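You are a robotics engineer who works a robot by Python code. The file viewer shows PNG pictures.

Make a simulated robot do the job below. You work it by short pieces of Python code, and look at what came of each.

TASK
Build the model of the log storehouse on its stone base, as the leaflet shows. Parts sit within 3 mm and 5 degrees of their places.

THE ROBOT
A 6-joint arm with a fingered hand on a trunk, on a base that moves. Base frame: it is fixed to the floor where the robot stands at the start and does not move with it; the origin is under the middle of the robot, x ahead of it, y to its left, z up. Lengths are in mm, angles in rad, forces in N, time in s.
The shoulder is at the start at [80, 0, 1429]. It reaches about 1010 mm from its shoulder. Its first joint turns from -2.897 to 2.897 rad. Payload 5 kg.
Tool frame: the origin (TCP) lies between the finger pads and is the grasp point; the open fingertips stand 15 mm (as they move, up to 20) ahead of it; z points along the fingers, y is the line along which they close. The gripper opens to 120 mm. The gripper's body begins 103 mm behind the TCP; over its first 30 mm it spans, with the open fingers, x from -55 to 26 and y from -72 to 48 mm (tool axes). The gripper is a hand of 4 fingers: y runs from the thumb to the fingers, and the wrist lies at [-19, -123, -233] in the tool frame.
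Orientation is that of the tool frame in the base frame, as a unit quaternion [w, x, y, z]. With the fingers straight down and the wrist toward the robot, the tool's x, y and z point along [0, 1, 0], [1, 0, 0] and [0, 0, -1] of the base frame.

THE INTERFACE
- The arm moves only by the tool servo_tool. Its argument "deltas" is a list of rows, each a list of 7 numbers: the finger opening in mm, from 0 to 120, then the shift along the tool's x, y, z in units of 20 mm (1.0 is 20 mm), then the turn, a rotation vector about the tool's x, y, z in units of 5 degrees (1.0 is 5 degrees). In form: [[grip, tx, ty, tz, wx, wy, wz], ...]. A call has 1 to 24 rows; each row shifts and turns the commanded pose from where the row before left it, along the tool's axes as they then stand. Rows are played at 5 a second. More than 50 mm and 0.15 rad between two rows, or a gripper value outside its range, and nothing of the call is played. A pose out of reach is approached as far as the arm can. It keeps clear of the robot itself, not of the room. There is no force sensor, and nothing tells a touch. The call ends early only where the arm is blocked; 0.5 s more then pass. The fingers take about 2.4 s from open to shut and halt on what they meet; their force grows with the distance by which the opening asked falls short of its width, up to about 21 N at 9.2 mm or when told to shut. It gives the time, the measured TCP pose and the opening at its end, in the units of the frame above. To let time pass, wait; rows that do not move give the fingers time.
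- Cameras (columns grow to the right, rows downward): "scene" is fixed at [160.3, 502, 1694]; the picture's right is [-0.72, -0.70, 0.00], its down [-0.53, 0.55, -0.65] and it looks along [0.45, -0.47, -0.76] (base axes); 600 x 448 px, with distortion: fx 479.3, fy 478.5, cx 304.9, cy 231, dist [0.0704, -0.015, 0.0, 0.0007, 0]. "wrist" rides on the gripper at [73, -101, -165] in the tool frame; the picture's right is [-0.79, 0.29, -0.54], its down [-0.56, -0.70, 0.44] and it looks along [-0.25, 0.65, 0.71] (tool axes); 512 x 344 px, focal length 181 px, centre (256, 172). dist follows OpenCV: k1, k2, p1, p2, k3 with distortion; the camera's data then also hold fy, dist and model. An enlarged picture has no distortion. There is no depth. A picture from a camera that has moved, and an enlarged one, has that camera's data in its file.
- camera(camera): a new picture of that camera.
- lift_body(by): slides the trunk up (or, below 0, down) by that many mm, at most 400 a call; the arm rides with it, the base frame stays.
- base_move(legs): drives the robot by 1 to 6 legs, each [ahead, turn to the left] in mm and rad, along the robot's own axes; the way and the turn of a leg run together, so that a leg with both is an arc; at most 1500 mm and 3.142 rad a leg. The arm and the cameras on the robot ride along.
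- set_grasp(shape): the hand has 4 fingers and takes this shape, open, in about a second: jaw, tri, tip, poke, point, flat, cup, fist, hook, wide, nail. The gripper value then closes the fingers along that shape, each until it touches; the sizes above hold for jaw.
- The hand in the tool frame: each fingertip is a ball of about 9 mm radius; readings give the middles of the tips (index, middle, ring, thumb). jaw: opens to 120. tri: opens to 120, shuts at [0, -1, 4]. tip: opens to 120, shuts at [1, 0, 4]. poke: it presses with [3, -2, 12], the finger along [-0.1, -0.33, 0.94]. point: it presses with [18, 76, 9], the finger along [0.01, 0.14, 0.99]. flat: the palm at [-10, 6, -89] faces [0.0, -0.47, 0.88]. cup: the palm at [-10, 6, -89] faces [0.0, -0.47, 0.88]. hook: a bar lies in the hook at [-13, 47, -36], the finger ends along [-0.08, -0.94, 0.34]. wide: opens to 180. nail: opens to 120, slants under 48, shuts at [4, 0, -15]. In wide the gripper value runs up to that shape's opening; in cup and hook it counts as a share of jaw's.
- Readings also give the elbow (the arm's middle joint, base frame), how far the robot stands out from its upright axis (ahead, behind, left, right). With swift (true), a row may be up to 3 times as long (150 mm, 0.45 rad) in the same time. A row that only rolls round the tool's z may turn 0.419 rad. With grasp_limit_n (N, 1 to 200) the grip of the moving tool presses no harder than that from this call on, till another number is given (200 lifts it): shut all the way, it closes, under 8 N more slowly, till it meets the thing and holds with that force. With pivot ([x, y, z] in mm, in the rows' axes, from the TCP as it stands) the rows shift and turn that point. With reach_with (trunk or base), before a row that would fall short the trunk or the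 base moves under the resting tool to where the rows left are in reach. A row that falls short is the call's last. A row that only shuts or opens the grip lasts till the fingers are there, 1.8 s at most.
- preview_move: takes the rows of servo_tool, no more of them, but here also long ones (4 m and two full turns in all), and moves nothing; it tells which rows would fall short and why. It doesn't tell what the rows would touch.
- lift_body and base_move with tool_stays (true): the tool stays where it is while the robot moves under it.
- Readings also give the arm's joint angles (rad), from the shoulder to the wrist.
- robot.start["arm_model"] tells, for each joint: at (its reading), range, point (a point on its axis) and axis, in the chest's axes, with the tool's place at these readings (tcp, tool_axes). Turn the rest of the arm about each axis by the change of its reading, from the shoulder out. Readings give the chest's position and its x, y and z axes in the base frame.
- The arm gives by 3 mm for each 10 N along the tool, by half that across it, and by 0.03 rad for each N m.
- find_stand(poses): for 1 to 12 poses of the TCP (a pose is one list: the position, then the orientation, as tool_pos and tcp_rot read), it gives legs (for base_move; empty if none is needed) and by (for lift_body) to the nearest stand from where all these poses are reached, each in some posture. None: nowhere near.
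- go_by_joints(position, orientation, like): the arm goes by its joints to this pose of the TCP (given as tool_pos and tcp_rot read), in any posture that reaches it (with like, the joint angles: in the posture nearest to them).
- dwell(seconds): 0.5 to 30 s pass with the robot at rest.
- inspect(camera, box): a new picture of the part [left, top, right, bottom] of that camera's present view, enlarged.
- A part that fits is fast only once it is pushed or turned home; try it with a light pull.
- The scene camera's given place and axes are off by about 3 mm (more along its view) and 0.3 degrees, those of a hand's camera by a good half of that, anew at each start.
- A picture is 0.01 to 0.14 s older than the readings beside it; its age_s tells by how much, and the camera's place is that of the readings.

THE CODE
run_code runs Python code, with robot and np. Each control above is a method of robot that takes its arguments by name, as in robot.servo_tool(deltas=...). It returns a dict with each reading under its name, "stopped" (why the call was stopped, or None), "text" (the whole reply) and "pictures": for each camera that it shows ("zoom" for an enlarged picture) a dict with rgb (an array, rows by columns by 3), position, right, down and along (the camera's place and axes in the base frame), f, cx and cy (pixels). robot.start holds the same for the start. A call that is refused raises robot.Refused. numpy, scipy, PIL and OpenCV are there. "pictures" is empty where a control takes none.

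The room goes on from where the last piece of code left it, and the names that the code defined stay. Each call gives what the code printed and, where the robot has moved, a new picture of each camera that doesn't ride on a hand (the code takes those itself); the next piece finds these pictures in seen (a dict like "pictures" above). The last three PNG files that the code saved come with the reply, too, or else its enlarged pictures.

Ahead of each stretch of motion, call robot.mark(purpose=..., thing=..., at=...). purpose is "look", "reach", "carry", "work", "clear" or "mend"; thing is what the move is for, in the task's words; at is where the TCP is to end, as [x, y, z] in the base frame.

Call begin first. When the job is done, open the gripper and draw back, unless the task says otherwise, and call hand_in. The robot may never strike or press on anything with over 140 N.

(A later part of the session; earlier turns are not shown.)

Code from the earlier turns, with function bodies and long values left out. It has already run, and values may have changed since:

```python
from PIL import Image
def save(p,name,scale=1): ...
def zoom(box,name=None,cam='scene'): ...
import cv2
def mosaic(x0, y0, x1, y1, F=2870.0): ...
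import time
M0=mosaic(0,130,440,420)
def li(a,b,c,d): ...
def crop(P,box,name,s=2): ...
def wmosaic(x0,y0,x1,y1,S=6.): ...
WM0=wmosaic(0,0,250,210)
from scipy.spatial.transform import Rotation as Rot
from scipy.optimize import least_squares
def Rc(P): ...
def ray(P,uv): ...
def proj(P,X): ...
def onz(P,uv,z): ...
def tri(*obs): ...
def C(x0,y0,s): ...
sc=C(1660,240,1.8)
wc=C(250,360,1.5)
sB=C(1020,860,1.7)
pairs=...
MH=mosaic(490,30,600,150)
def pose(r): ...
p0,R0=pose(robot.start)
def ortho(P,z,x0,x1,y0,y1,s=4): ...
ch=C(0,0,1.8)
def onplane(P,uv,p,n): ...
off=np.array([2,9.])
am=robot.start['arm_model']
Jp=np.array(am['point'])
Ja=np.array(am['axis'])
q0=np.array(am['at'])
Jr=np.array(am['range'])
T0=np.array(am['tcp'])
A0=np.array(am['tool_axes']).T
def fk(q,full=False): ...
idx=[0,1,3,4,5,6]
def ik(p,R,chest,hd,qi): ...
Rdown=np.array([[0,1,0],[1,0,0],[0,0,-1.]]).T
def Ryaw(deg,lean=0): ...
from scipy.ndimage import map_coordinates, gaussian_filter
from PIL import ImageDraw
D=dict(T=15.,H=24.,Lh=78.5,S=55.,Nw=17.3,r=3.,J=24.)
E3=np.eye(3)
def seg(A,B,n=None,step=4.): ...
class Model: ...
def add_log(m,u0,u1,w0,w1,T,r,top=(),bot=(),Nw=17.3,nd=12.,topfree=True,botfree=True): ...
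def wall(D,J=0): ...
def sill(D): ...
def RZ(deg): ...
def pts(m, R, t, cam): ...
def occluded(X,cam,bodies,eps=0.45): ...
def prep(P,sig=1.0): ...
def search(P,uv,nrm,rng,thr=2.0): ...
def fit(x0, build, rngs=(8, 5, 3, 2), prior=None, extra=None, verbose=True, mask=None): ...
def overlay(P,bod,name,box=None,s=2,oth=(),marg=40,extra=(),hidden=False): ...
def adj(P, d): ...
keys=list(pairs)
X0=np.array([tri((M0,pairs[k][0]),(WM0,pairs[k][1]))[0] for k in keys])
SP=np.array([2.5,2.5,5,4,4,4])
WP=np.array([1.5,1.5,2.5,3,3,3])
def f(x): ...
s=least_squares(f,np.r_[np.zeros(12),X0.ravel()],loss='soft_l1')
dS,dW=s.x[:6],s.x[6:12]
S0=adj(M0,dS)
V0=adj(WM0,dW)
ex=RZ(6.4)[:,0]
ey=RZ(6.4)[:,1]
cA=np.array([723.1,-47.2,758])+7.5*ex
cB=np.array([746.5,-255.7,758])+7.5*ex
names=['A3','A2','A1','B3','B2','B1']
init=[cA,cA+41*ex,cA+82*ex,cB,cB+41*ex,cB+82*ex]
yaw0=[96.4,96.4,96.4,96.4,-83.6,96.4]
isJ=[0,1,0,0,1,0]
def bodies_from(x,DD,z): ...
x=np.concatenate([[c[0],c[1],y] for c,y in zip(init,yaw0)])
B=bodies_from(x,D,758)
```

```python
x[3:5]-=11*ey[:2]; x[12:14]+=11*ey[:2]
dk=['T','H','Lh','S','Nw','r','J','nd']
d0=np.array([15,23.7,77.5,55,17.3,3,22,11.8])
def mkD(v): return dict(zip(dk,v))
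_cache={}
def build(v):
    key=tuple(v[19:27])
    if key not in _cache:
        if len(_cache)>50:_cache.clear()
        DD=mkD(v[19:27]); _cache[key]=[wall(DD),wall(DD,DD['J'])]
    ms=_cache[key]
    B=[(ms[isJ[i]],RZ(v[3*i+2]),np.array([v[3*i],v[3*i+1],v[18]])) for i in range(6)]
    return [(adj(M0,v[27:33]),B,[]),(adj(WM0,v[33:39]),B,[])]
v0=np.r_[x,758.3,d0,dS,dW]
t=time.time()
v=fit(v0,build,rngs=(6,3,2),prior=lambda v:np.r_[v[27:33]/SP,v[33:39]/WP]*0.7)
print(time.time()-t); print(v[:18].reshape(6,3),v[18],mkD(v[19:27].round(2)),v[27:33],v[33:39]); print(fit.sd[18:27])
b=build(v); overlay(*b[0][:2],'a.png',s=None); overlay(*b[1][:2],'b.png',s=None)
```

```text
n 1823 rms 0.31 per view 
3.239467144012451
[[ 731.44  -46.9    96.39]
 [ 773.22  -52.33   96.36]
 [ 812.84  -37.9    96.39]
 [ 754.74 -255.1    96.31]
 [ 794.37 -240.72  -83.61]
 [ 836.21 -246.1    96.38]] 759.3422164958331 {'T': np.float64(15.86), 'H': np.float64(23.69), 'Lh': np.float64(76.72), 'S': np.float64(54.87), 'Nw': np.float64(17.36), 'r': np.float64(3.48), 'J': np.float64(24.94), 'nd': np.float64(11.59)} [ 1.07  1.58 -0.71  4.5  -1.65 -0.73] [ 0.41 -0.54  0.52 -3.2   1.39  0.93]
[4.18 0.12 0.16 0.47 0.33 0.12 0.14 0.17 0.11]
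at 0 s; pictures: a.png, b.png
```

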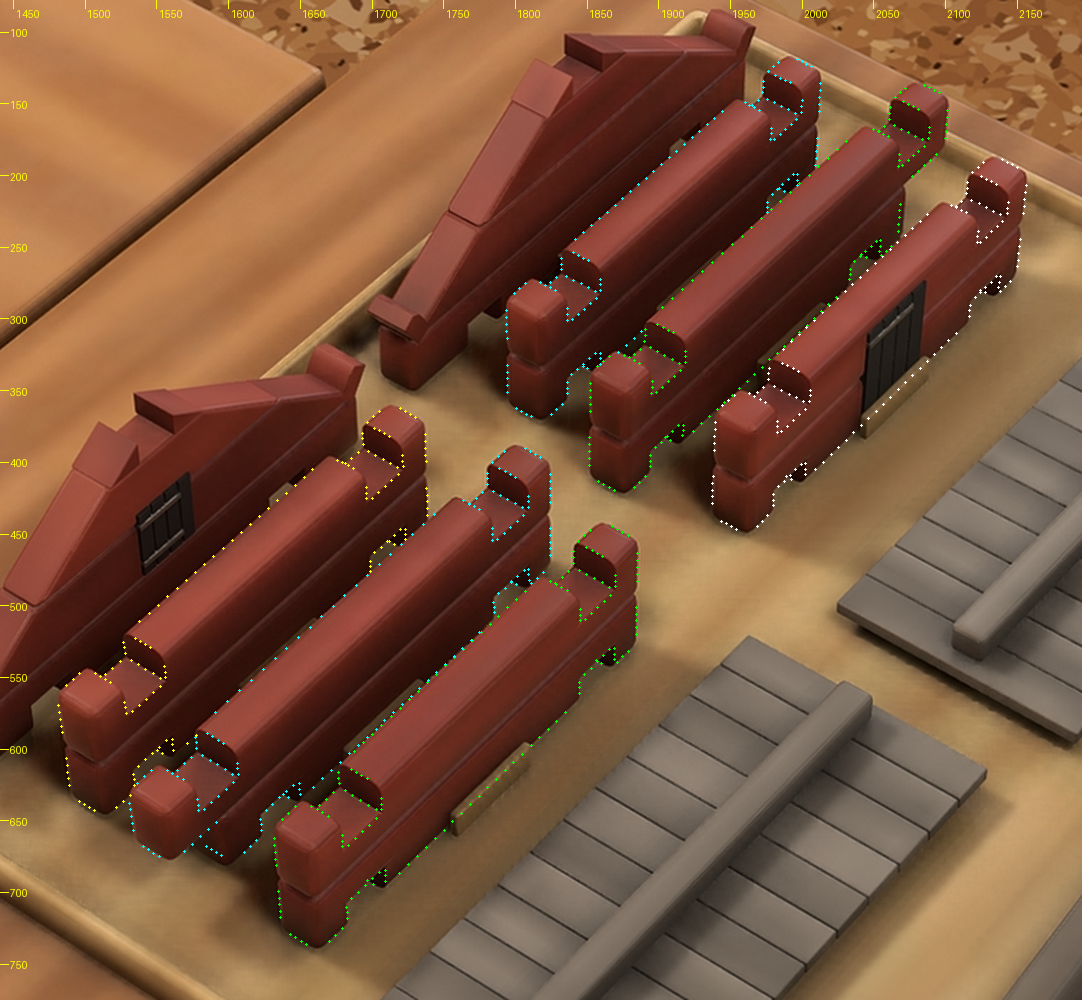

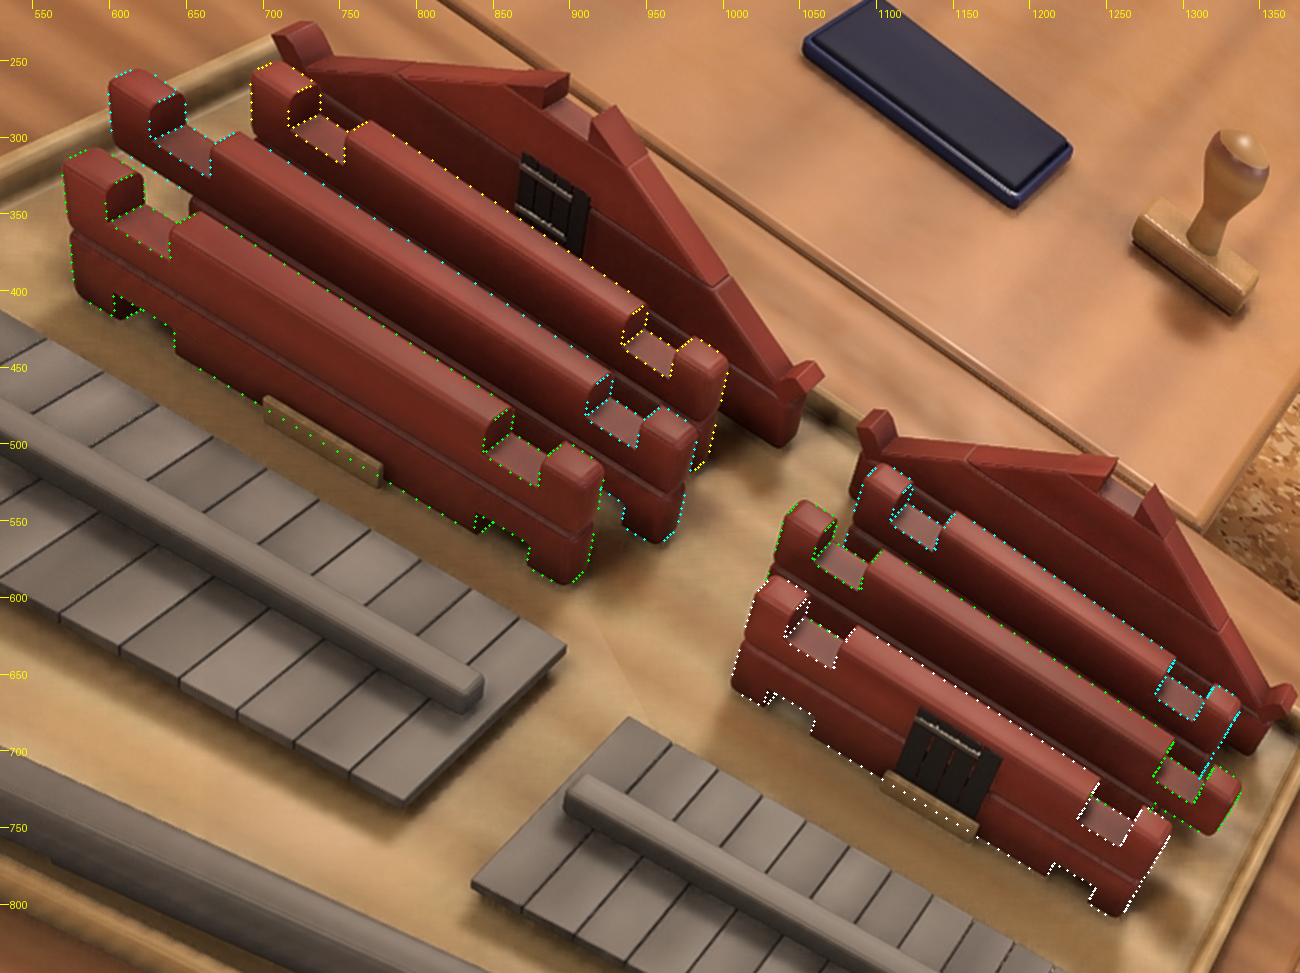

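```python
vW=v.copy(); S0=adj(M0,v[27:33]); V0=adj(WM0,v[33:39]); D=mkD(v[19:27]); ZT=v[18]
TW={n:(RZ(v[3*i+2]),np.array([v[3*i],v[3*i+1],ZT])) for i,n in enumerate(names)}
PT={k:tri((S0,a),(V0,b))[0] for k,(a,b) in pairs.items()}
for k in PT: print(k,PT[k])
def planeview(P,o,a,b,ar,br,s,name=None,grid=10):
    us=np.arange(ar[0],ar[1],1/s); ws=np.arange(br[1],br[0],-1/s)
    X=o+us[None,:,None]*a+ws[:,None,None]*b
    uv=proj(P,X).astype(np.float32); im=Image.fromarray(cv2.remap(P['rgb'],uv[...,0],uv[...,1],cv2.INTER_CUBIC))
    d=ImageDraw.Draw(im)
    for u in np.arange(np.ceil(ar[0]/grid)*grid,ar[1],grid):
        d.text(((u-ar[0])*s-6,0),str(int(u)),fill=(255,255,0))
        for w in np.arange(np.ceil(br[0]/grid)*grid,br[1],grid):
            x_,y_=(u-ar[0])*s,(br[1]-w)*s; d.line([x_-2,y_,x_+2,y_],fill=(0,255,0)); d.line([x_,y_-2,x_,y_+2],fill=(0,255,0))
    for w in np.arange(np.ceil(br[0]/grid)*grid,br[1],grid): d.text((0,(br[1]-w)*s-5),str(int(w)),fill=(255,255,0))
    if name: im.save(name)
    return im
def vstack(ims,name):
    W=max(i.width for i in ims); o=Image.new('RGB',(W,sum(i.height for i in ims))); y=0
    for i in ims: o.paste(i,(0,y)); y+=i.height
    o.save(name)
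def hstack(ims,name):
    H=max(i.height for i in ims); o=Image.new('RGB',(sum(i.width for i in ims),H)); x=0
    for i in ims: o.paste(i,(x,0)); x+=i.width
    o.save(name)
ez=np.array([0,0,1.])
g1=(PT['G1 -+']+PT['G1 --'])/2; g1[2]=ZT
vstack([planeview(P,g1,-ey,ez,(-100,100),(-5,85),7) for P in (S0,V0)],'a.png')
r1=np.mean([PT[k] for k in PT if k[:2]=='R1'],0)
vstack([planeview(P,r1,-ey,ex,(-105,105),(-55,55),6) for P in (S0,V0)],'b.png')
```

```text
R1 +- [ 704.31 -142.84  769.48]
R1 -- [ 618.17 -152.08  768.8 ]
R1 -+ [597.98  31.68 768.58]
R1 ++ [683.69  40.78 769.63]
R2 +- [ 714.57 -355.6   769.63]
R2 -- [ 628.39 -364.75  769.31]
R2 -+ [ 608.32 -181.12  768.02]
R2 ++ [ 694.64 -171.83  769.27]
G1 ++ [859.45 -24.7  837.69]
G1 -+ [844.71 -26.57 837.69]
G1 +- [861.73 -40.37 837.1 ]
G1 -- [846.18 -42.26 837.71]
G2 ++ [ 882.98 -232.71  837.83]
G2 -+ [ 868.28 -234.6   837.24]
G2 +- [ 885.21 -248.82  837.27]
G2 -- [ 870.17 -250.39  837.05]
S bl [586.41 -22.39 800.73]
S br [558.76 -41.04 800.96]
S fl [580.93 -15.97 800.43]
S fr [553.61 -34.37 800.45]
S bottom fr [538.96 -11.65 759.9 ]
A3 notch1 -x,-y [718.55  -1.69 796.14]
A3 notch2 -x,-y [ 730.87 -111.17  795.81]
A3 notch1 -x,+y [716.95  15.56 794.84]
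A3 notch2 -x,+y [729.67 -93.86 794.87]
B3 n1 -x,-y [ 742.12 -210.32  795.76]
B3 n2 -x,-y [ 753.96 -319.12  796.52]
leaflet corner [756.29 137.95 756.47]
at 0 s; pictures: a.png, b.png
```

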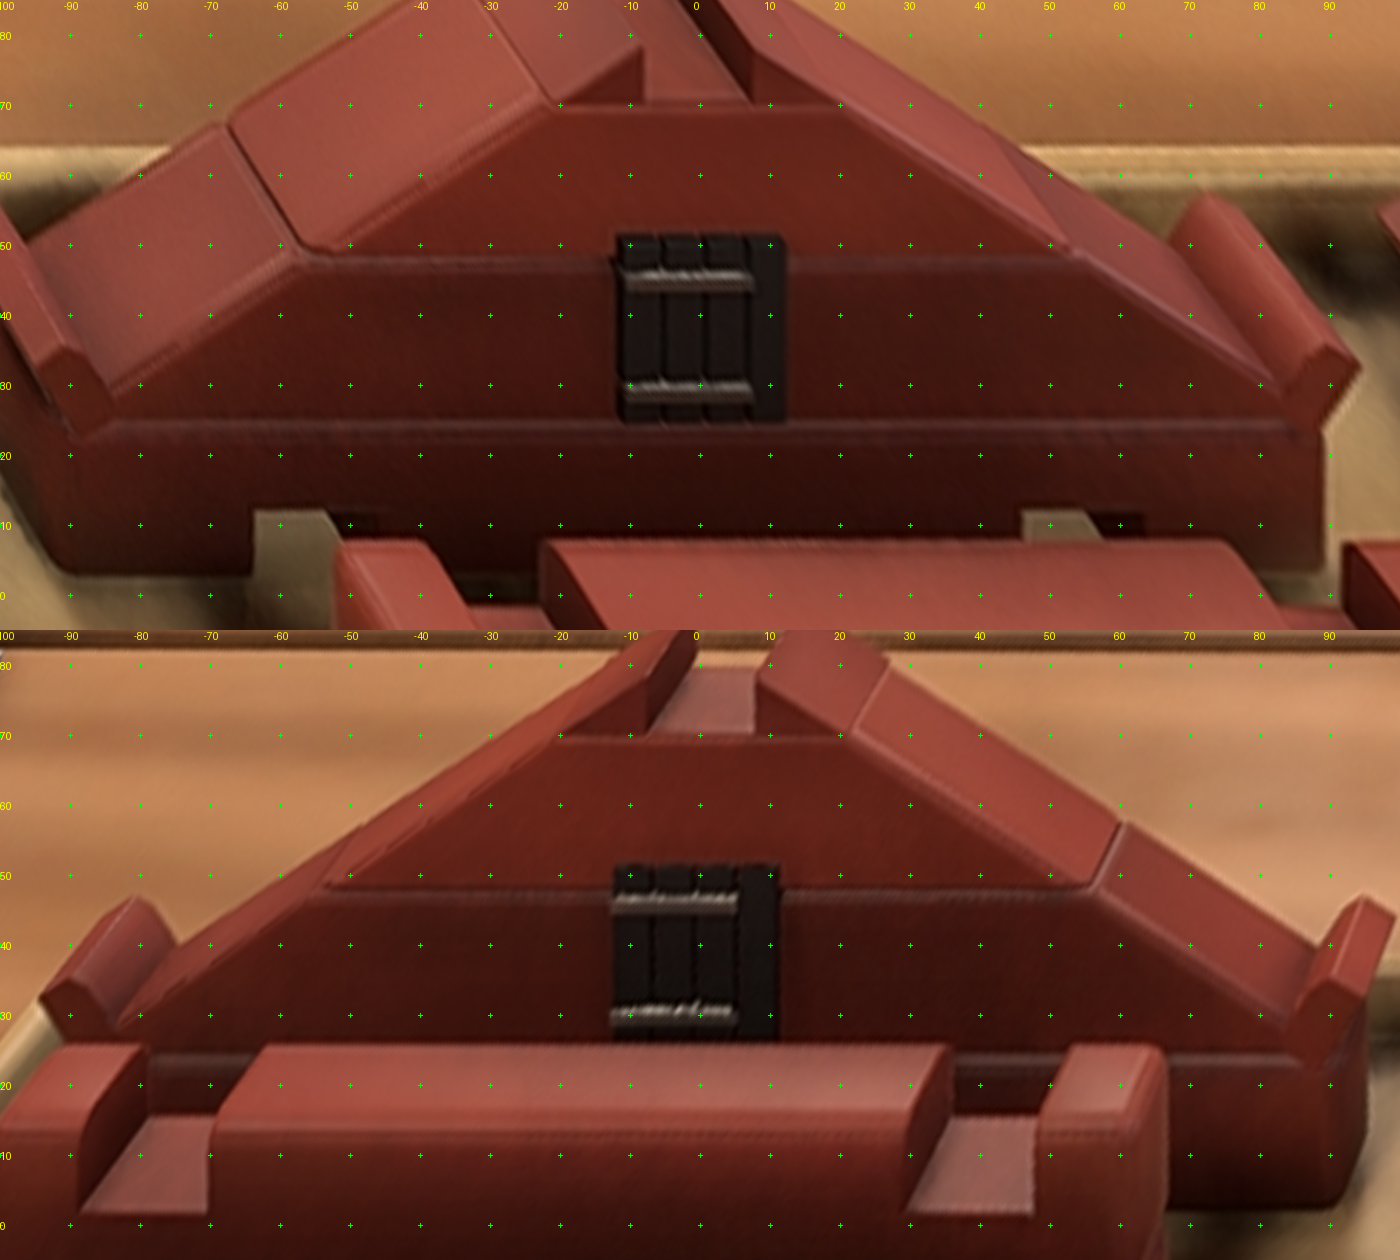

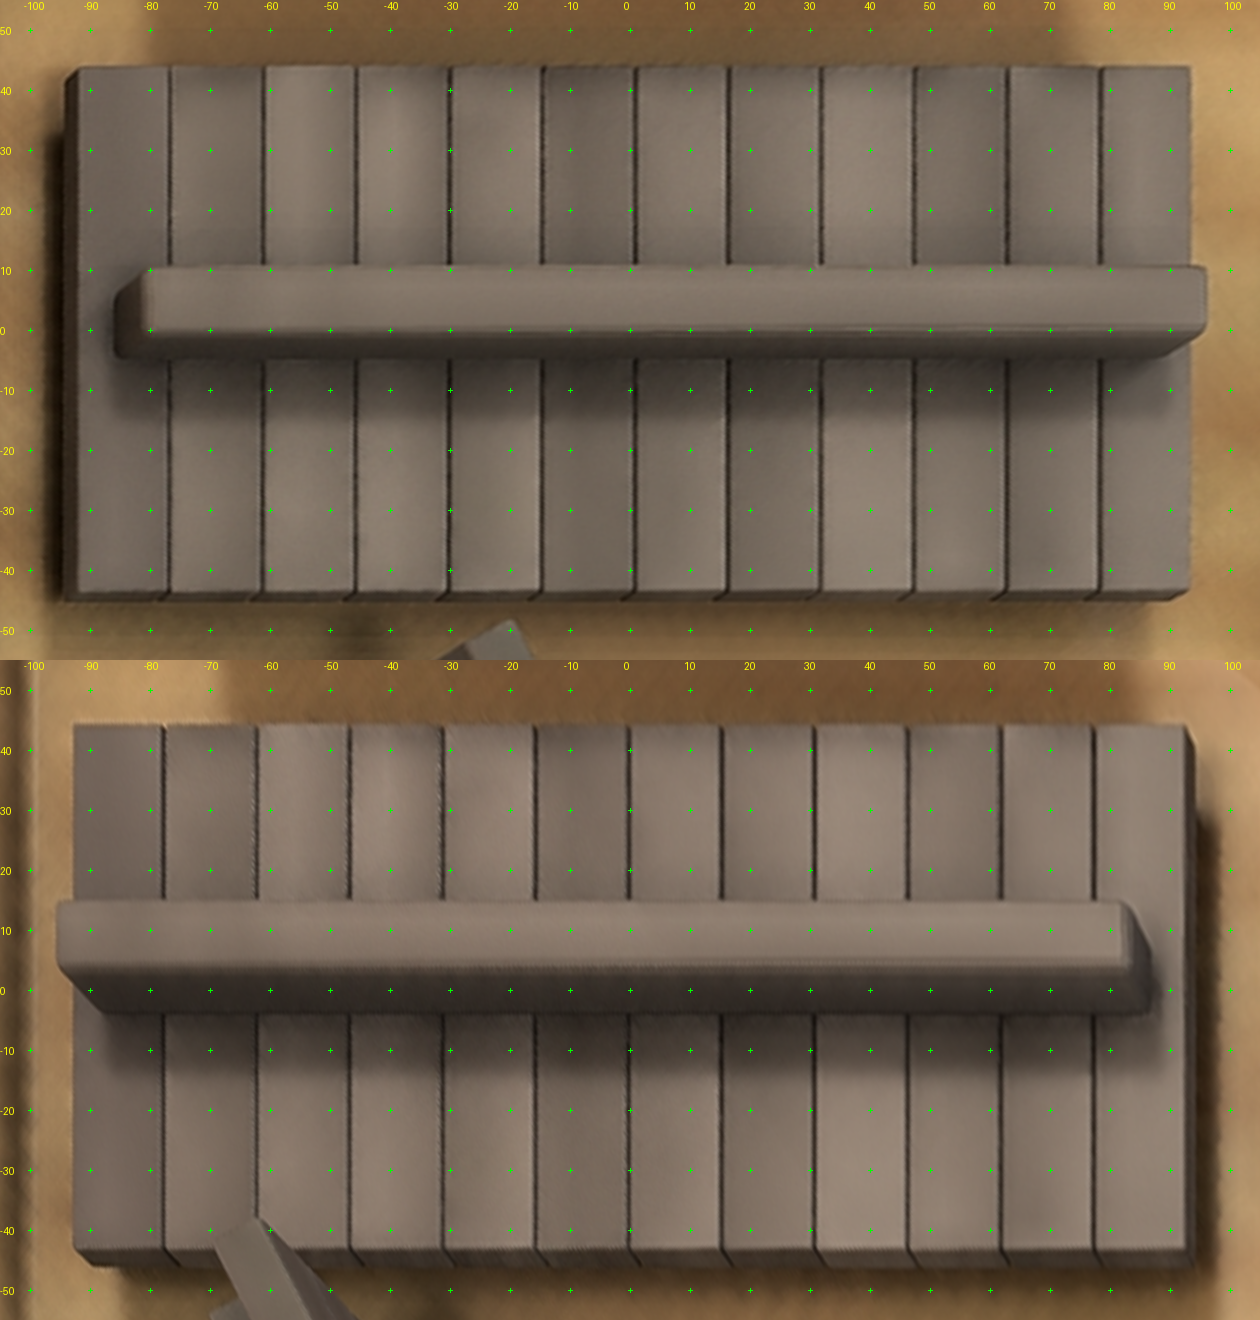

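```python
D=dict(T=15.9,H=23.8,Lh=76.9,S=55.,Nw=17.4,r=3.5,J=25.,nd=11.7)
mW=wall(D); mJ=wall(D,D['J']); mS=sill(D)
def prism(m,poly,h):
    # convex polygon in (u,w), counter-clockwise, extruded to +-h in v
    N=[E3[1],-E3[1]];c=[h,h]
    for a,b in zip(poly,poly[1:]+poly[:1]):
        n=np.array([b[1]-a[1],0,-(b[0]-a[0])],float); n/=np.linalg.norm(n); N.append(n); c.append(n[0]*a[0]+n[2]*a[1])
    m.poly.append((np.array(N),np.array(c)))
G=dict(ua=8.,wa=78.4,sl=33.3,wn=70.,Lg=89.,uh=83.3,hh=9.,hw=6.)
def gable(G,D=D):
    m=Model();T,H,S,Nw,r,nd=[D[k] for k in ['T','H','S','Nw','r','nd']];h=T/2
    add_log(m,-G['Lg'],G['Lg'],0,H,T,r,bot=(-S,S),Nw=Nw,nd=nd,topfree=False)
    m.box([-G['Lg'],-h,nd],[G['Lg'],h,H])
    tn=np.tan(np.radians(G['sl'])); ws=lambda u:G['wa']-(u-G['ua'])*tn
    un=G['ua']+(G['wa']-G['wn'])/tn; rr=1.2
    cs,sn=np.cos(np.radians(G['sl'])),np.sin(np.radians(G['sl']))
    prism(m,[(-G['Lg'],H),(G['Lg'],H),(un,G['wn']),(-un,G['wn'])],h)
    for su in (1,-1):
        n=np.array([su*sn,0,cs])
        for sv in (1,-1):
            a=np.array([su*un,sv*(h-rr),G['wn']])-rr*n; b=np.array([su*(G['uh']-2),sv*(h-rr),ws(G['uh']-2)])-rr*n
            m.add(a,b,14,rr,[0,sv,0],n)
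            m.add([su*G['ua'],sv*h,G['wa']],[su*un,sv*h,G['wn']],4)
            m.add([su*G['ua'],sv*h,G['wa']],[su*G['ua'],sv*h,G['wn']],3)
        m.add([su*G['ua'],-h,G['wa']],[su*G['ua'],h,G['wa']],5)
        m.add([su*G['ua'],-h,G['wn']],[su*G['ua'],h,G['wn']],5)
        tri_=[(su*G['ua'],G['wn']),(su*un,G['wn']),(su*G['ua'],G['wa'])]
        prism(m,tri_[::su],h)
        a=np.array([su*G['uh'],0,ws(G['uh'])]); dn=np.array([su*cs,0,-sn])
        q=[a-2*n,a-2*n+G['hw']*dn,a+G['hh']*n+G['hw']*dn,a+G['hh']*n]
        prism(m,[(p[0],p[2]) for p in q][::su],h)
        k=0.8
        for p,n2 in ((q[2]-k*n-k*dn,dn),(q[3]-k*n+k*dn,-dn)):
            m.add(p-(h-k)*E3[1],p+(h-k)*E3[1],5,k,n,n2)
    for sv in (1,-1): m.add([-G['ua'],sv*h,G['wn']],[G['ua'],sv*h,G['wn']],4)
    return m.done()
def rbox(m,lo,hi,r,ns=(16,4,3),skipbottom=False):
    lo=np.array(lo,float);hi=np.array(hi,float); m.box(lo+0.3*r,hi-0.3*r)
    for ax in range(3):
        b,c=(ax+1)%3,(ax+2)%3
        for sb_ in (-1,1):
            for sc_ in (-1,1):
                if skipbottom and ((b==2 and sb_<0) or (c==2 and sc_<0)): continue
                A=np.zeros(3);A[b]=(hi[b]-r if sb_>0 else lo[b]+r);A[c]=(hi[c]-r if sc_>0 else lo[c]+r);Bq=A.copy();A[ax]=lo[ax]+r;Bq[ax]=hi[ax]-r
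                m.add(A,Bq,ns[ax],r,sb_*E3[b],sc_*E3[c])
RF=dict(L=93.,W=43.6,t=4.,bl=88.,bw=6.,bh=11.5)
def roof(F):
    # origin: middle of the plate's top face
    m=Model(); rbox(m,[-F['L'],-F['W'],-F['t']],[F['L'],F['W'],0],0.4,(20,12,2))
    for k in range(1,12):
        pass
    rbox(m,[-F['bl'],-F['bw'],-2],[F['bl'],F['bw'],F['bh']],1.8,(20,4,3),True)
    return m.done()
RD=dict(L=93.,w=7.2,h=20.,r=3.)
def ridge(F):
    m=Model(); rbox(m,[-F['L'],-F['w'],0],[F['L'],F['w'],F['h']],F['r'],(24,4,4)); return m.done()
ST=dict(w=16.7,d=8.6,h=10.3)
def stairs(F):
    # origin: bottom middle; +u is the high (back) side
    m=Model();w,d,h=F['w'],F['d'],F['h']
    for k in range(4):
        u0=-2*d+k*d; m.box([u0,-w,k*h],[2*d,w,(k+1)*h])
        m.add([u0,-w,(k+1)*h],[u0,w,(k+1)*h],6); m.add([u0,-w,k*h],[u0,w,k*h],6)
        for sv in (1,-1):
            m.add([u0,sv*w,k*h],[u0,sv*w,(k+1)*h],3); m.add([u0,sv*w,(k+1)*h],[u0+d,sv*w,(k+1)*h],3)
    m.add([2*d,-w,4*h],[2*d,w,4*h],6); m.add([2*d,-w,0],[2*d,w,0],6)
    for sv in (1,-1): m.add([2*d,sv*w,0],[2*d,sv*w,4*h],8); m.add([-2*d,sv*w,0],[2*d,sv*w,0],8)
    return m.done()
wallsB=[(mJ if n in('A2','B2') else mW,*TW[n]) for n in names]
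gk=list(G)
def build(v):
    m=gable(dict(zip(gk,v[6:])))
    B=[(m,RZ(v[3*i+2]),np.array([v[3*i],v[3*i+1],ZT])) for i in range(2)]
    return [(S0,B,wallsB),(V0,B,wallsB)]
c1=np.mean([PT[k] for k in PT if k[:2]=='G1'],0); c2=np.mean([PT[k] for k in PT if k[:2]=='G2'],0)
g0=np.array(list(G.values()))
v=fit(np.r_[c1[:2],96.4,c2[:2],96.4,g0],build,rngs=(4,3,2),prior=lambda v:(v[6:]-g0)*0.3)
print(v); G=dict(zip(gk,v[6:])); mG=gable(G)
TW['G1']=(RZ(v[2]),np.r_[v[:2],ZT]);TW['G2']=(RZ(v[5]),np.r_[v[3:5],ZT])
# roof plates
fk_=list(RF); f0=np.array(list(RF.values()))
def build(v):
    m=roof(dict(zip(fk_,v[7:])))
    B=[(m,RZ(v[3*i+2]),np.array([v[3*i],v[3*i+1],v[6]])) for i in range(2)]
    return [(S0,B,[]),(V0,B,[])]
c1=np.mean([PT[k] for k in PT if k[:2]=='R1'],0); c2=np.mean([PT[k] for k in PT if k[:2]=='R2'],0)
v=fit(np.r_[c1[:2],96.2,c2[:2],96.2,769.1,f0],build,rngs=(4,3,2),prior=lambda v:(v[7:]-f0)*0.3); print(v)
RF=dict(zip(fk_,v[7:])); mR=roof(RF); TW['R1']=(RZ(v[2]),np.r_[v[:2],v[6]]);TW['R2']=(RZ(v[5]),np.r_[v[3:5],v[6]])
# ridge
a=tri((S0,sc(880,985)),(V0,wc(338,489)))[0]; b=tri((S0,sc(1256,495)),(V0,wc(1045,818)))[0]; print(a,b)
rk=list(RD); r0=np.array(list(RD.values()))
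def build(v):
    B=[(ridge(dict(zip(rk,v[3:]))),RZ(v[2]),np.array([v[0],v[1],ZT]))]
    return [(S0,B,[]),(V0,B,[])]
v=fit(np.r_[((a+b)/2)[:2],np.degrees(np.arctan2(*(a-b)[1::-1])),r0],build,rngs=(10,5,3,2),prior=lambda v:(v[3:]-r0)*0.3); print(v)
RD=dict(zip(rk,v[3:])); mD=ridge(RD); TW['RD']=(RZ(v[2]),np.r_[v[:2],ZT])
sk=list(ST); s0=np.array(list(ST.values()))
def build(v):
    B=[(stairs(dict(zip(sk,v[3:]))),RZ(v[2]),np.array([v[0],v[1],ZT]))]
    return [(S0,B,[]),(V0,B,[])]
c=(PT['S bl']+PT['S br'])/2-17.2*RZ(-56)[:,0]
v=fit(np.r_[c[:2],-56,s0],build,rngs=(6,4,3,2),prior=lambda v:(v[3:]-s0)*0.3); print(v)
ST=dict(zip(sk,v[3:])); mT=stairs(ST); TW['ST']=(RZ(v[2]),np.r_[v[:2],ZT])
MOD=dict(A1=mW,A3=mW,B1=mW,B3=mW,A2=mJ,B2=mJ,G1=mG,G2=mG,R1=mR,R2=mR,RD=mD,ST=mT)
B=[(MOD[n],*TW[n]) for n in ['G1','G2','R1','R2','RD','ST']]
overlay(S0,B,'a.png',s=1.4,oth=wallsB); overlay(V0,B,'b.png',s=1.3,oth=wallsB)
def sills(x,y,z,yaw):
    R=RZ(yaw); return [(mS,RZ(yaw+90),np.array([x,y,z])+s*55*R[:,0]) for s in (-1,1)]
def build(v): return [(S0,sills(*v),[]),(V0,sills(*v),[])]
v=fit([619,235,798,7.5],build,rngs=(12,8,5,3,2)); print(v,fit.sd); HS=v
overlay(S0,sills(*v),'c.png',s=2)
```

```text
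n 399 rms 0.32 per view [(0, 0, 109), (0, 1, 113), (1, 0, 85), (1, 1, 84)]
[ 853.48  -33.42   96.38  876.88 -241.61   96.41    7.63   78.19   33.29   70.19   91.56   83.81    9.82    7.17]
n 389 rms 0.28 per view [(0, 0, 95), (0, 1, 93), (1, 0, 94), (1, 1, 101)]
[ 651.01  -55.87   96.37  661.29 -268.52   96.33  770.     92.73   43.75    4.59   87.78    5.67   10.97]
[547.01 -78.64 784.38] [ 577.47 -254.43  783.15]
n 129 rms 0.28 per view [(0, 0, 64), (1, 0, 61)]
[ 562.6  -167.33  100.05   92.53    6.7    25.13    2.61]
n 206 rms 0.5 per view [(0, 0, 115), (1, 0, 88)]
[562.49 -17.45 -56.45  16.84   8.87  10.29]
n 286 rms 0.48 per view [(0, 0, 130), (0, 1, 118), (1, 0, 0), (1, 1, 38)]
[621.28 233.3  796.9    7.94] [0.05 0.05 0.09 0.04]
at 0 s; pictures: a.png, b.png, c.png
```

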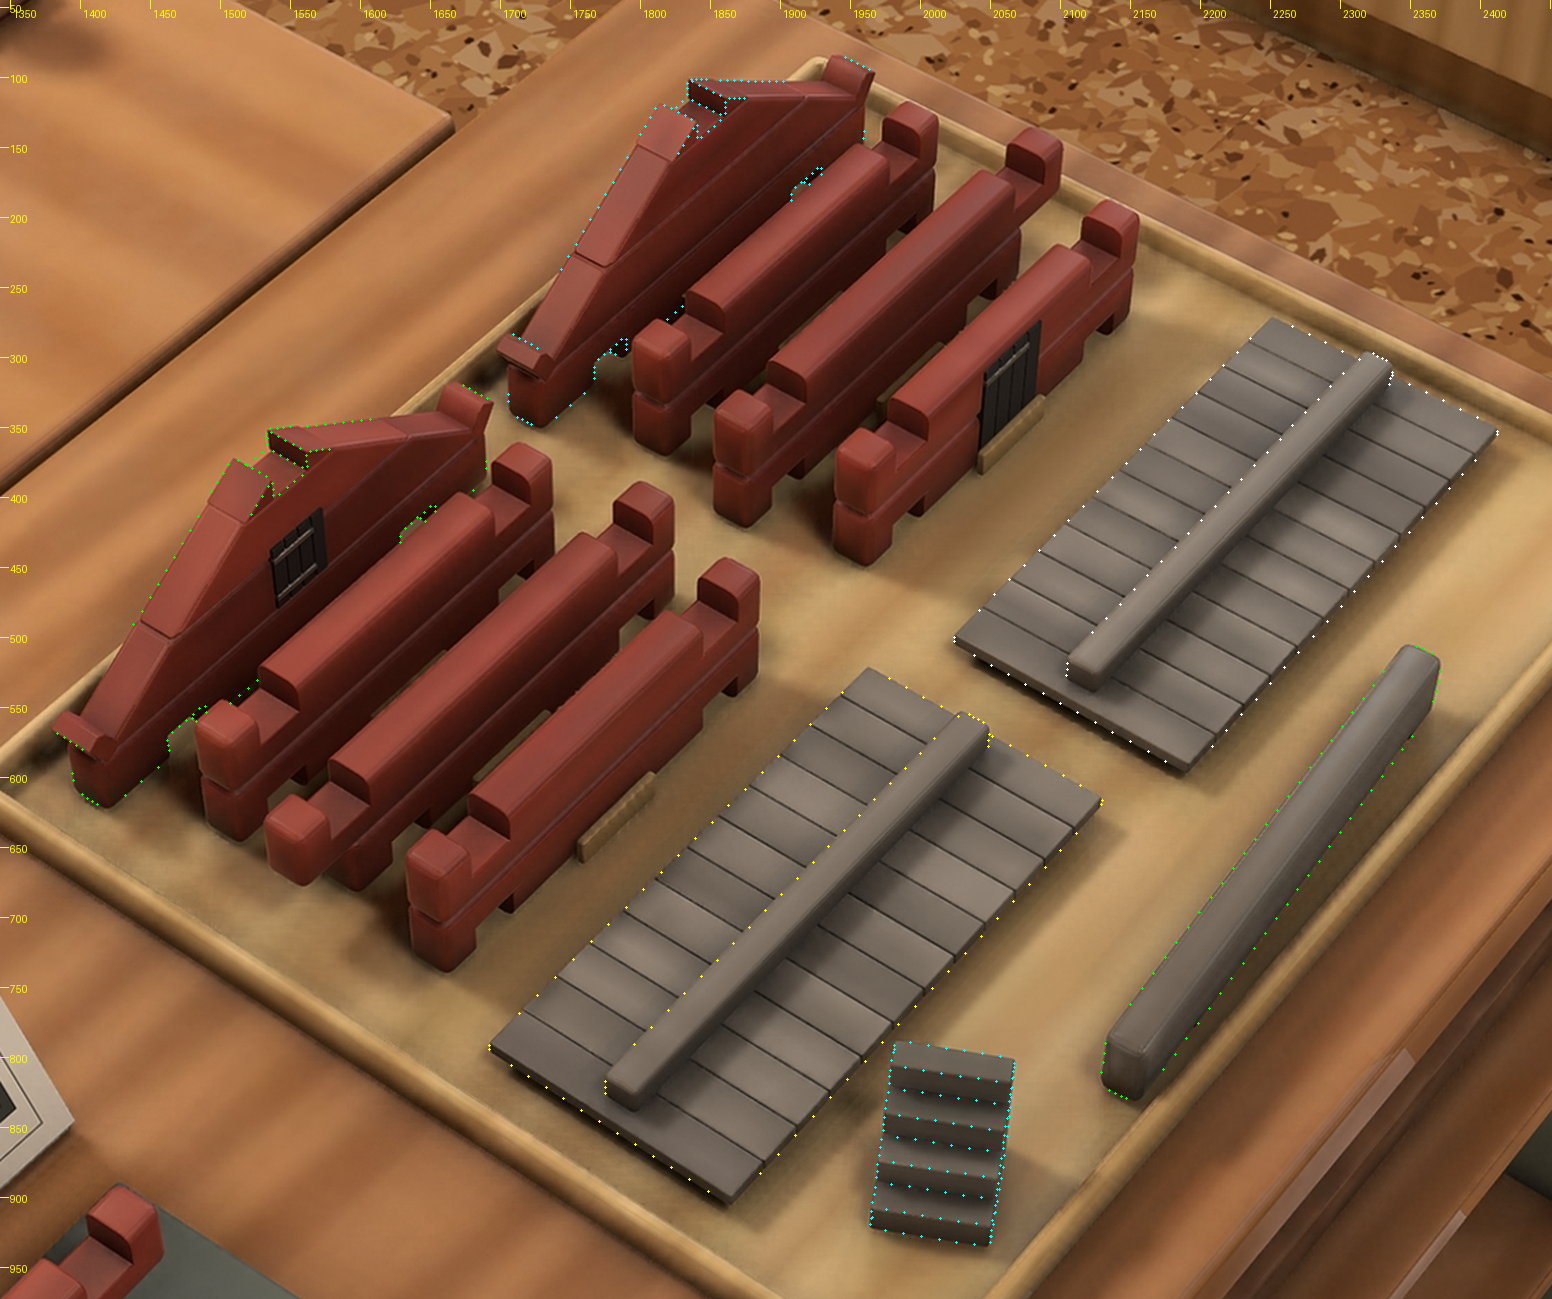

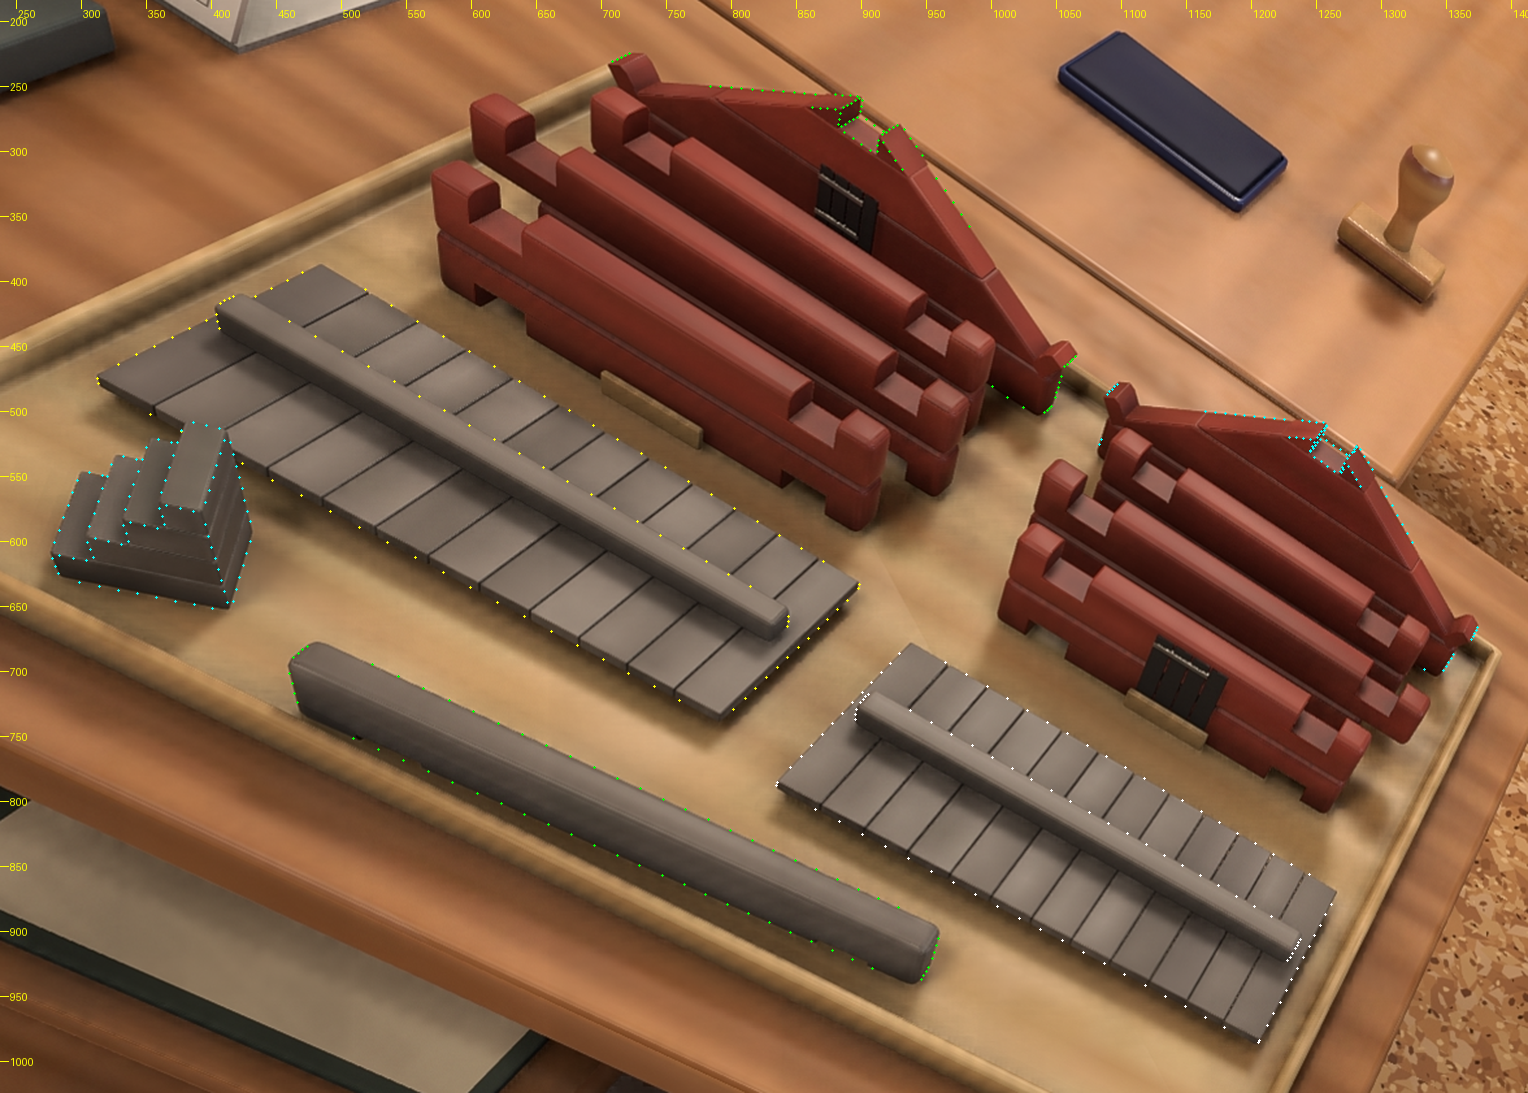

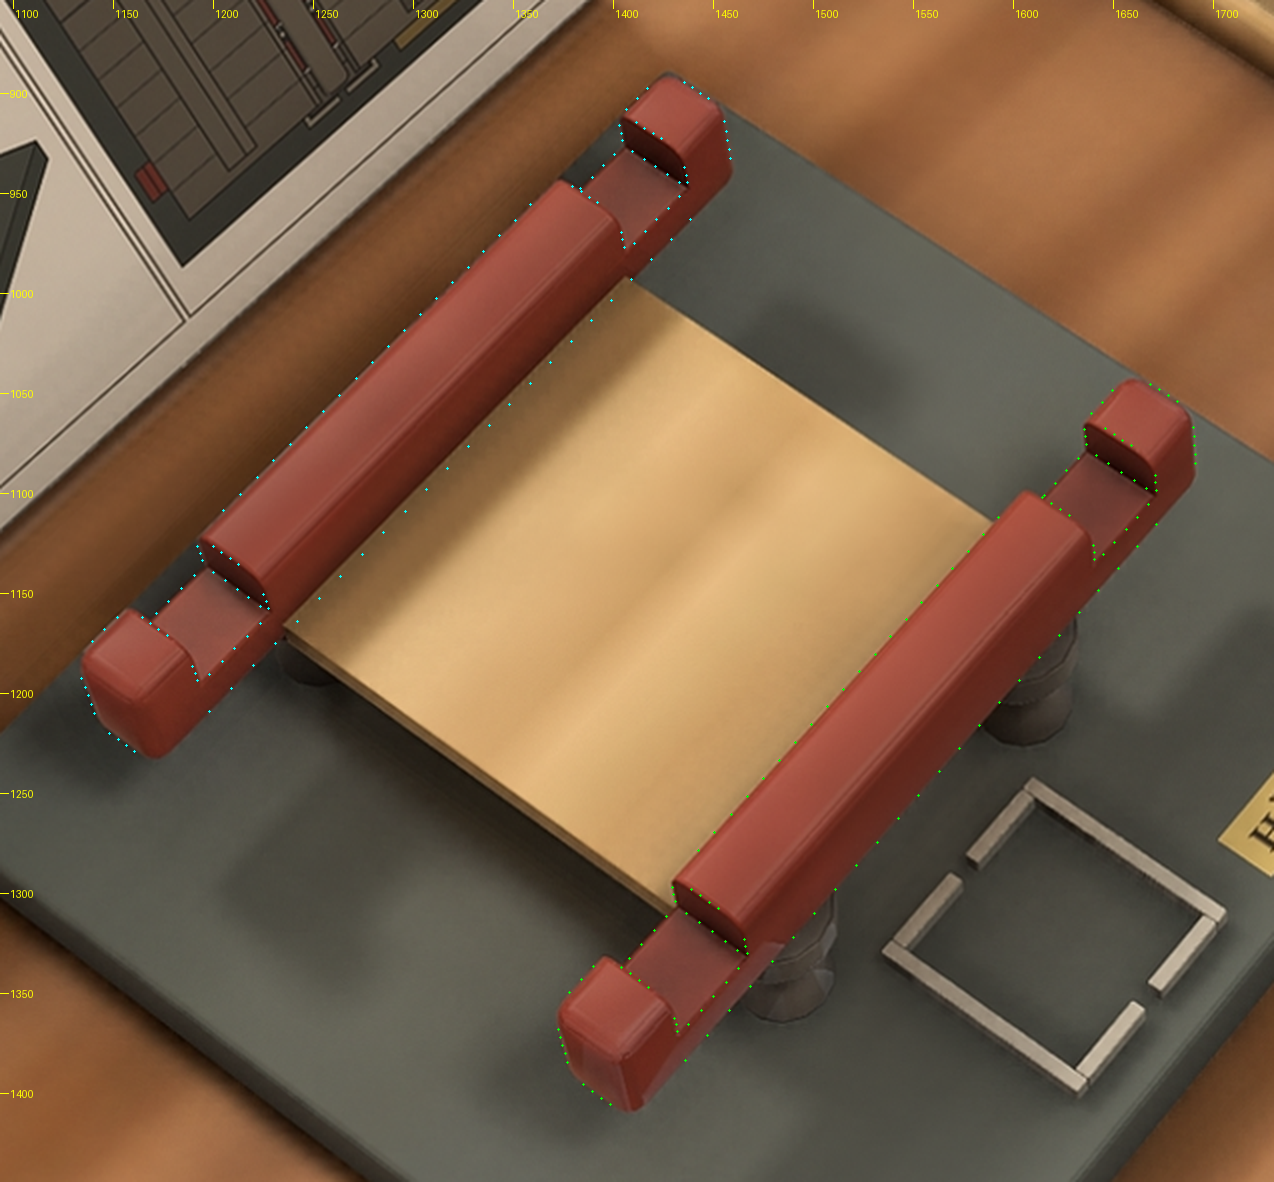

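```python
hx=RZ(HS[3])[:,0]; hy=RZ(HS[3])[:,1]; hc=np.array(HS[:3]); hyaw=HS[3]
PS={}
for n in ['A3','A2','A1','B3','B2','B1']: PS[n]=(TW[n][1]+[0,0,45],Ryaw(6.4))
for n in ['G1','G2']: PS[n]=(TW[n][1]+[0,0,64],Ryaw(6.4))
PS['G2up']=(TW['G2'][1]+[0,0,150],Ryaw(6.4))
for n in ['R1','R2']: PS[n]=(TW[n][1]+[0,0,14],Ryaw(6.4))
PS['RD']=(TW['RD'][1]+[0,0,20],Ryaw(10))
PS['ST']=(TW['ST'][1]+[0,0,25],Ryaw(33.5))
PS['STp']=(hc-95*hx+[0,0,0],Ryaw(98))
for s in (1,-1):
    PS['side%d+'%s]=(hc+s*55*hy+[0,0,45],Ryaw(98)); PS['side%d-'%s]=(hc+s*55*hy+[0,0,93],Ryaw(-82))
    PS['fb%d'%s]=(hc+s*55*hx+[0,0,70],Ryaw(8))
    for yw in (98,-82):
        PS['roof%d_%d'%(s,yw)]=(hc+s*57*hy+[0,0,140],Rot.from_rotvec(-s*np.radians(33.3)*hx).as_matrix()@Ryaw(yw))
PS['ridge']=(hc+[0,0,170],Ryaw(98))
PS['gable']=(hc-80*hx+[0,0,170],Ryaw(8))
seeds=[np.array([0,0.8,0,1.0,0,-0.5,0]),q0,np.array([0,0.8,0,1.0,1.5,-1.,-1.5]),np.array([0,0.8,0,1.0,-1.5,-1.,1.5]),np.array([0,0.8,0,1.0,0,1,0])]
for bx,cz in [(0,1429),(0,1250),(70,1429),(70,1300)]:
    print('---',bx,cz)
    for n,(p,R) in PS.items():
        out=[]
        for sd in seeds:
            q,e=ik(p,R,np.array([bx,0,cz]),0,sd)
            if e<1 and not any(np.abs(q-o).max()<0.05 for o in out): out.append(q)
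        print(n,[np.round(o[idx],2).tolist() for o in out])
```

```text
--- 0 1429
A3 [[0.15, 0.41, 1.18, 0.19, -0.97, -0.32]]
A2 [[0.15, 0.54, 0.96, 0.2, -0.88, -0.34]]
A1 [[0.12, 0.7, 0.67, 0.2, -0.75, -0.33]]
B3 [[0.48, 0.75, 0.58, 0.47, -0.83, -0.82]]
B2 []
B1 []
G1 []
G2 []
G2up []
R1 [[0.19, 0.2, 1.43, 0.22, -1.01, -0.36]]
R2 [[0.58, 0.46, 1.03, 0.47, -1.02, -0.84], [0.58, 0.46, 1.03, -2.67, 1.02, 2.3]]
RD [[0.52, 0.1, 1.54, 0.43, -1.15, -0.77], [0.52, 0.1, 1.54, -2.71, 1.15, 2.37]]
ST [[0.25, 0.06, 1.61, 0.49, -1.24, -0.9], [0.25, 0.06, 1.6, -2.65, 1.24, 2.24]]
STp [[-0.21, 0.29, 1.34, 0.64, -1.58, -1.48], [-0.21, 0.29, 1.34, -2.5, 1.58, 1.66]]
side1+ [[-0.29, 0.58, 1.01, 0.64, -1.49, -1.44], [-0.29, 0.58, 1.01, -2.5, 1.49, 1.7]]
side1- [[-0.69, 0.73, 0.86, -0.58, -1.91, 2.01], [-0.69, 0.73, 0.86, 2.56, 1.91, -1.13]]
fb1 [[-0.4, 0.36, 1.44, -0.17, -1.17, 0.28]]
roof1_98 [[-0.52, 0.72, 1.12, 0.06, -1.81, -1.17]]
roof1_-82 []
side-1+ [[-0.1, 0.56, 1.05, 0.65, -1.62, -1.58], [-0.1, 0.56, 1.05, -2.5, 1.62, 1.56]]
side-1- [[-0.53, 0.57, 1.17, -0.64, -1.93, 1.79], [-0.53, 0.57, 1.17, 2.5, 1.93, -1.36]]
fb-1 [[-0.47, 0.1, 1.8, -0.21, -1.28, 0.33]]
roof-1_98 [[0.08, 0.61, 0.92, 1.21, -1.76, -1.69], [0.08, 0.61, 0.92, -1.93, 1.76, 1.45]]
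roof-1_-82 []
ridge [[-0.2, 0.59, 1.36, 0.67, -1.83, -1.3], [-0.2, 0.59, 1.36, -2.47, 1.83, 1.84]]
gable [[-0.5, 0.13, 2.07, -0.21, -1.59, 0.29]]
--- 0 1250
A3 [[0.15, 0.48, 1.6, 0.16, -1.45, -0.23]]
A2 [[0.15, 0.58, 1.42, 0.16, -1.38, -0.24]]
A1 [[0.12, 0.68, 1.25, 0.14, -1.29, -0.22]]
B3 [[0.48, 0.7, 1.2, 0.35, -1.36, -0.57], [0.48, 0.7, 1.2, -2.79, 1.36, 2.57]]
B2 [[0.43, 0.79, 1.04, 0.33, -1.27, -0.55]]
B1 [[0.41, 0.95, 0.72, 0.34, -1.11, -0.59]]
G1 [[0.1, 0.8, 1.06, 0.14, -1.23, -0.22]]
G2 []
G2up [[0.39, 1.16, 0.58, 0.32, -1.17, -0.54]]
R1 [[0.2, 0.28, 1.85, 0.18, -1.51, -0.26]]
R2 [[0.58, 0.49, 1.51, 0.4, -1.48, -0.62], [0.58, 0.49, 1.51, -2.75, 1.48, 2.52]]
RD [[0.52, 0.19, 1.96, 0.4, -1.62, -0.56], [0.52, 0.19, 1.96, -2.75, 1.62, 2.58]]
ST [[0.25, 0.16, 2.02, 0.47, -1.7, -0.66], [0.25, 0.16, 2.02, -2.67, 1.7, 2.48]]
STp [[-0.21, 0.37, 1.75, 0.71, -1.96, -1.17], [-0.21, 0.37, 1.75, -2.43, 1.96, 1.97]]
side1+ [[-0.29, 0.65, 1.41, 0.67, -1.87, -1.15], [-0.29, 0.65, 1.41, -2.47, 1.87, 1.99]]
side1- []
fb1 [[-0.4, 0.51, 1.75, -0.16, -1.63, 0.2]]
roof1_98 []
roof1_-82 []
side-1+ [[-0.1, 0.63, 1.44, 0.72, -1.99, -1.28], [-0.1, 0.63, 1.44, -2.42, 1.99, 1.86]]
side-1- []
fb-1 [[-0.47, 0.3, 2.11, -0.2, -1.79, 0.23]]
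roof-1_98 [[0.08, 0.66, 1.36, 1.34, -1.91, -1.2], [0.08, 0.66, 1.36, -1.8, 1.91, 1.94]]
roof-1_-82 []
ridge []
gable []
--- 70 1429
A3 [[0.17, 0.22, 1.46, 0.19, -1.06, -0.33]]
A2 [[0.17, 0.33, 1.3, 0.2, -1.01, -0.33]]
A1 [[0.13, 0.44, 1.13, 0.18, -0.94, -0.3]]
B3 [[0.54, 0.49, 1.04, 0.44, -1.04, -0.78], [0.54, 0.49, 1.04, -2.71, 1.04, 2.37]]
B2 [[0.48, 0.59, 0.88, 0.43, -0.95, -0.75], [0.48, 0.59, 0.88, -2.72, 0.95, 2.39]]
B1 [[0.46, 0.79, 0.5, 0.48, -0.78, -0.83]]
G1 [[0.11, 0.56, 0.98, 0.17, -0.92, -0.29]]
G2 []
G2up [[0.43, 0.83, 0.73, 0.37, -1.02, -0.64]]
R1 [[0.23, 0.03, 1.64, 0.23, -1.06, -0.39]]
R2 [[0.66, 0.29, 1.3, 0.48, -1.14, -0.87], [0.66, 0.29, 1.3, -2.66, 1.14, 2.27]]
RD [[0.61, -0.05, 1.71, 0.47, -1.21, -0.86], [0.61, -0.05, 1.71, -2.67, 1.21, 2.29]]
ST [[0.31, -0.11, 1.78, 0.51, -1.27, -0.94], [0.31, -0.11, 1.78, -2.63, 1.27, 2.2]]
STp [[-0.24, 0.11, 1.58, 0.64, -1.6, -1.42], [-0.24, 0.11, 1.58, -2.5, 1.6, 1.72]]
side1+ [[-0.33, 0.38, 1.34, 0.63, -1.57, -1.34], [-0.33, 0.38, 1.34, -2.51, 1.57, 1.8]]
side1- []
fb1 [[-0.47, 0.2, 1.67, -0.2, -1.25, 0.33]]
roof1_98 [[-0.58, 0.55, 1.42, 0.06, -1.94, -1.1]]
roof1_-82 []
side-1+ [[-0.12, 0.35, 1.37, 0.65, -1.71, -1.5], [-0.12, 0.35, 1.37, -2.49, 1.71, 1.65]]
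side-1- []
fb-1 [[-0.57, -0.05, 1.96, -0.26, -1.32, 0.41]]
roof-1_98 [[0.09, 0.39, 1.28, 1.24, -1.82, -1.55], [0.09, 0.39, 1.28, -1.9, 1.82, 1.59]]
roof-1_-82 []
ridge [[-0.22, 0.42, 1.64, 0.69, -1.91, -1.2], [-0.22, 0.42, 1.64, -2.45, 1.91, 1.94]]
gable [[-0.6, -0.0, 2.23, -0.27, -1.63, 0.36]]
--- 70 1300
A3 [[0.17, 0.27, 1.76, 0.17, -1.41, -0.26]]
A2 [[0.17, 0.37, 1.62, 0.17, -1.36, -0.26]]
A1 [[0.13, 0.46, 1.47, 0.15, -1.3, -0.23]]
B3 [[0.54, 0.5, 1.4, 0.38, -1.38, -0.62], [0.54, 0.5, 1.4, -2.76, 1.38, 2.52]]
B2 [[0.48, 0.58, 1.28, 0.36, -1.31, -0.59], [0.48, 0.58, 1.28, -2.79, 1.31, 2.55]]
B1 [[0.46, 0.69, 1.06, 0.35, -1.21, -0.6]]
G1 [[0.11, 0.58, 1.34, 0.14, -1.28, -0.22]]
G2 [[0.43, 0.82, 0.88, 0.34, -1.15, -0.59]]
G2up [[0.43, 0.86, 1.06, 0.32, -1.35, -0.52]]
R1 [[0.23, 0.08, 1.96, 0.21, -1.43, -0.31]]
R2 [[0.66, 0.32, 1.63, 0.43, -1.47, -0.7], [0.66, 0.32, 1.63, -2.71, 1.47, 2.44]]
RD [[0.61, 0.0, 2.04, 0.44, -1.55, -0.69], [0.61, 0.0, 2.04, -2.7, 1.55, 2.46]]
ST [[0.31, -0.05, 2.11, 0.49, -1.61, -0.76], [0.31, -0.05, 2.11, -2.65, 1.61, 2.38]]
STp [[-0.24, 0.17, 1.89, 0.68, -1.9, -1.19], [-0.24, 0.17, 1.89, -2.46, 1.9, 1.95]]
side1+ [[-0.33, 0.44, 1.62, 0.66, -1.85, -1.13], [-0.33, 0.44, 1.62, -2.48, 1.85, 2.02]]
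side1- []
fb1 [[-0.47, 0.31, 1.91, -0.19, -1.6, 0.26]]
roof1_98 []
roof1_-82 []
side-1+ [[-0.12, 0.42, 1.65, 0.72, -1.98, -1.27], [-0.12, 0.42, 1.65, -2.43, 1.98, 1.87]]
side-1- []
fb-1 [[-0.57, 0.09, 2.22, -0.25, -1.71, 0.31]]
roof-1_98 [[0.09, 0.45, 1.58, 1.35, -1.92, -1.2], [0.09, 0.45, 1.58, -1.79, 1.92, 1.95]]
roof-1_-82 []
ridge []
gable []
at 0 s; pictures: none, as the robot has not moved
```

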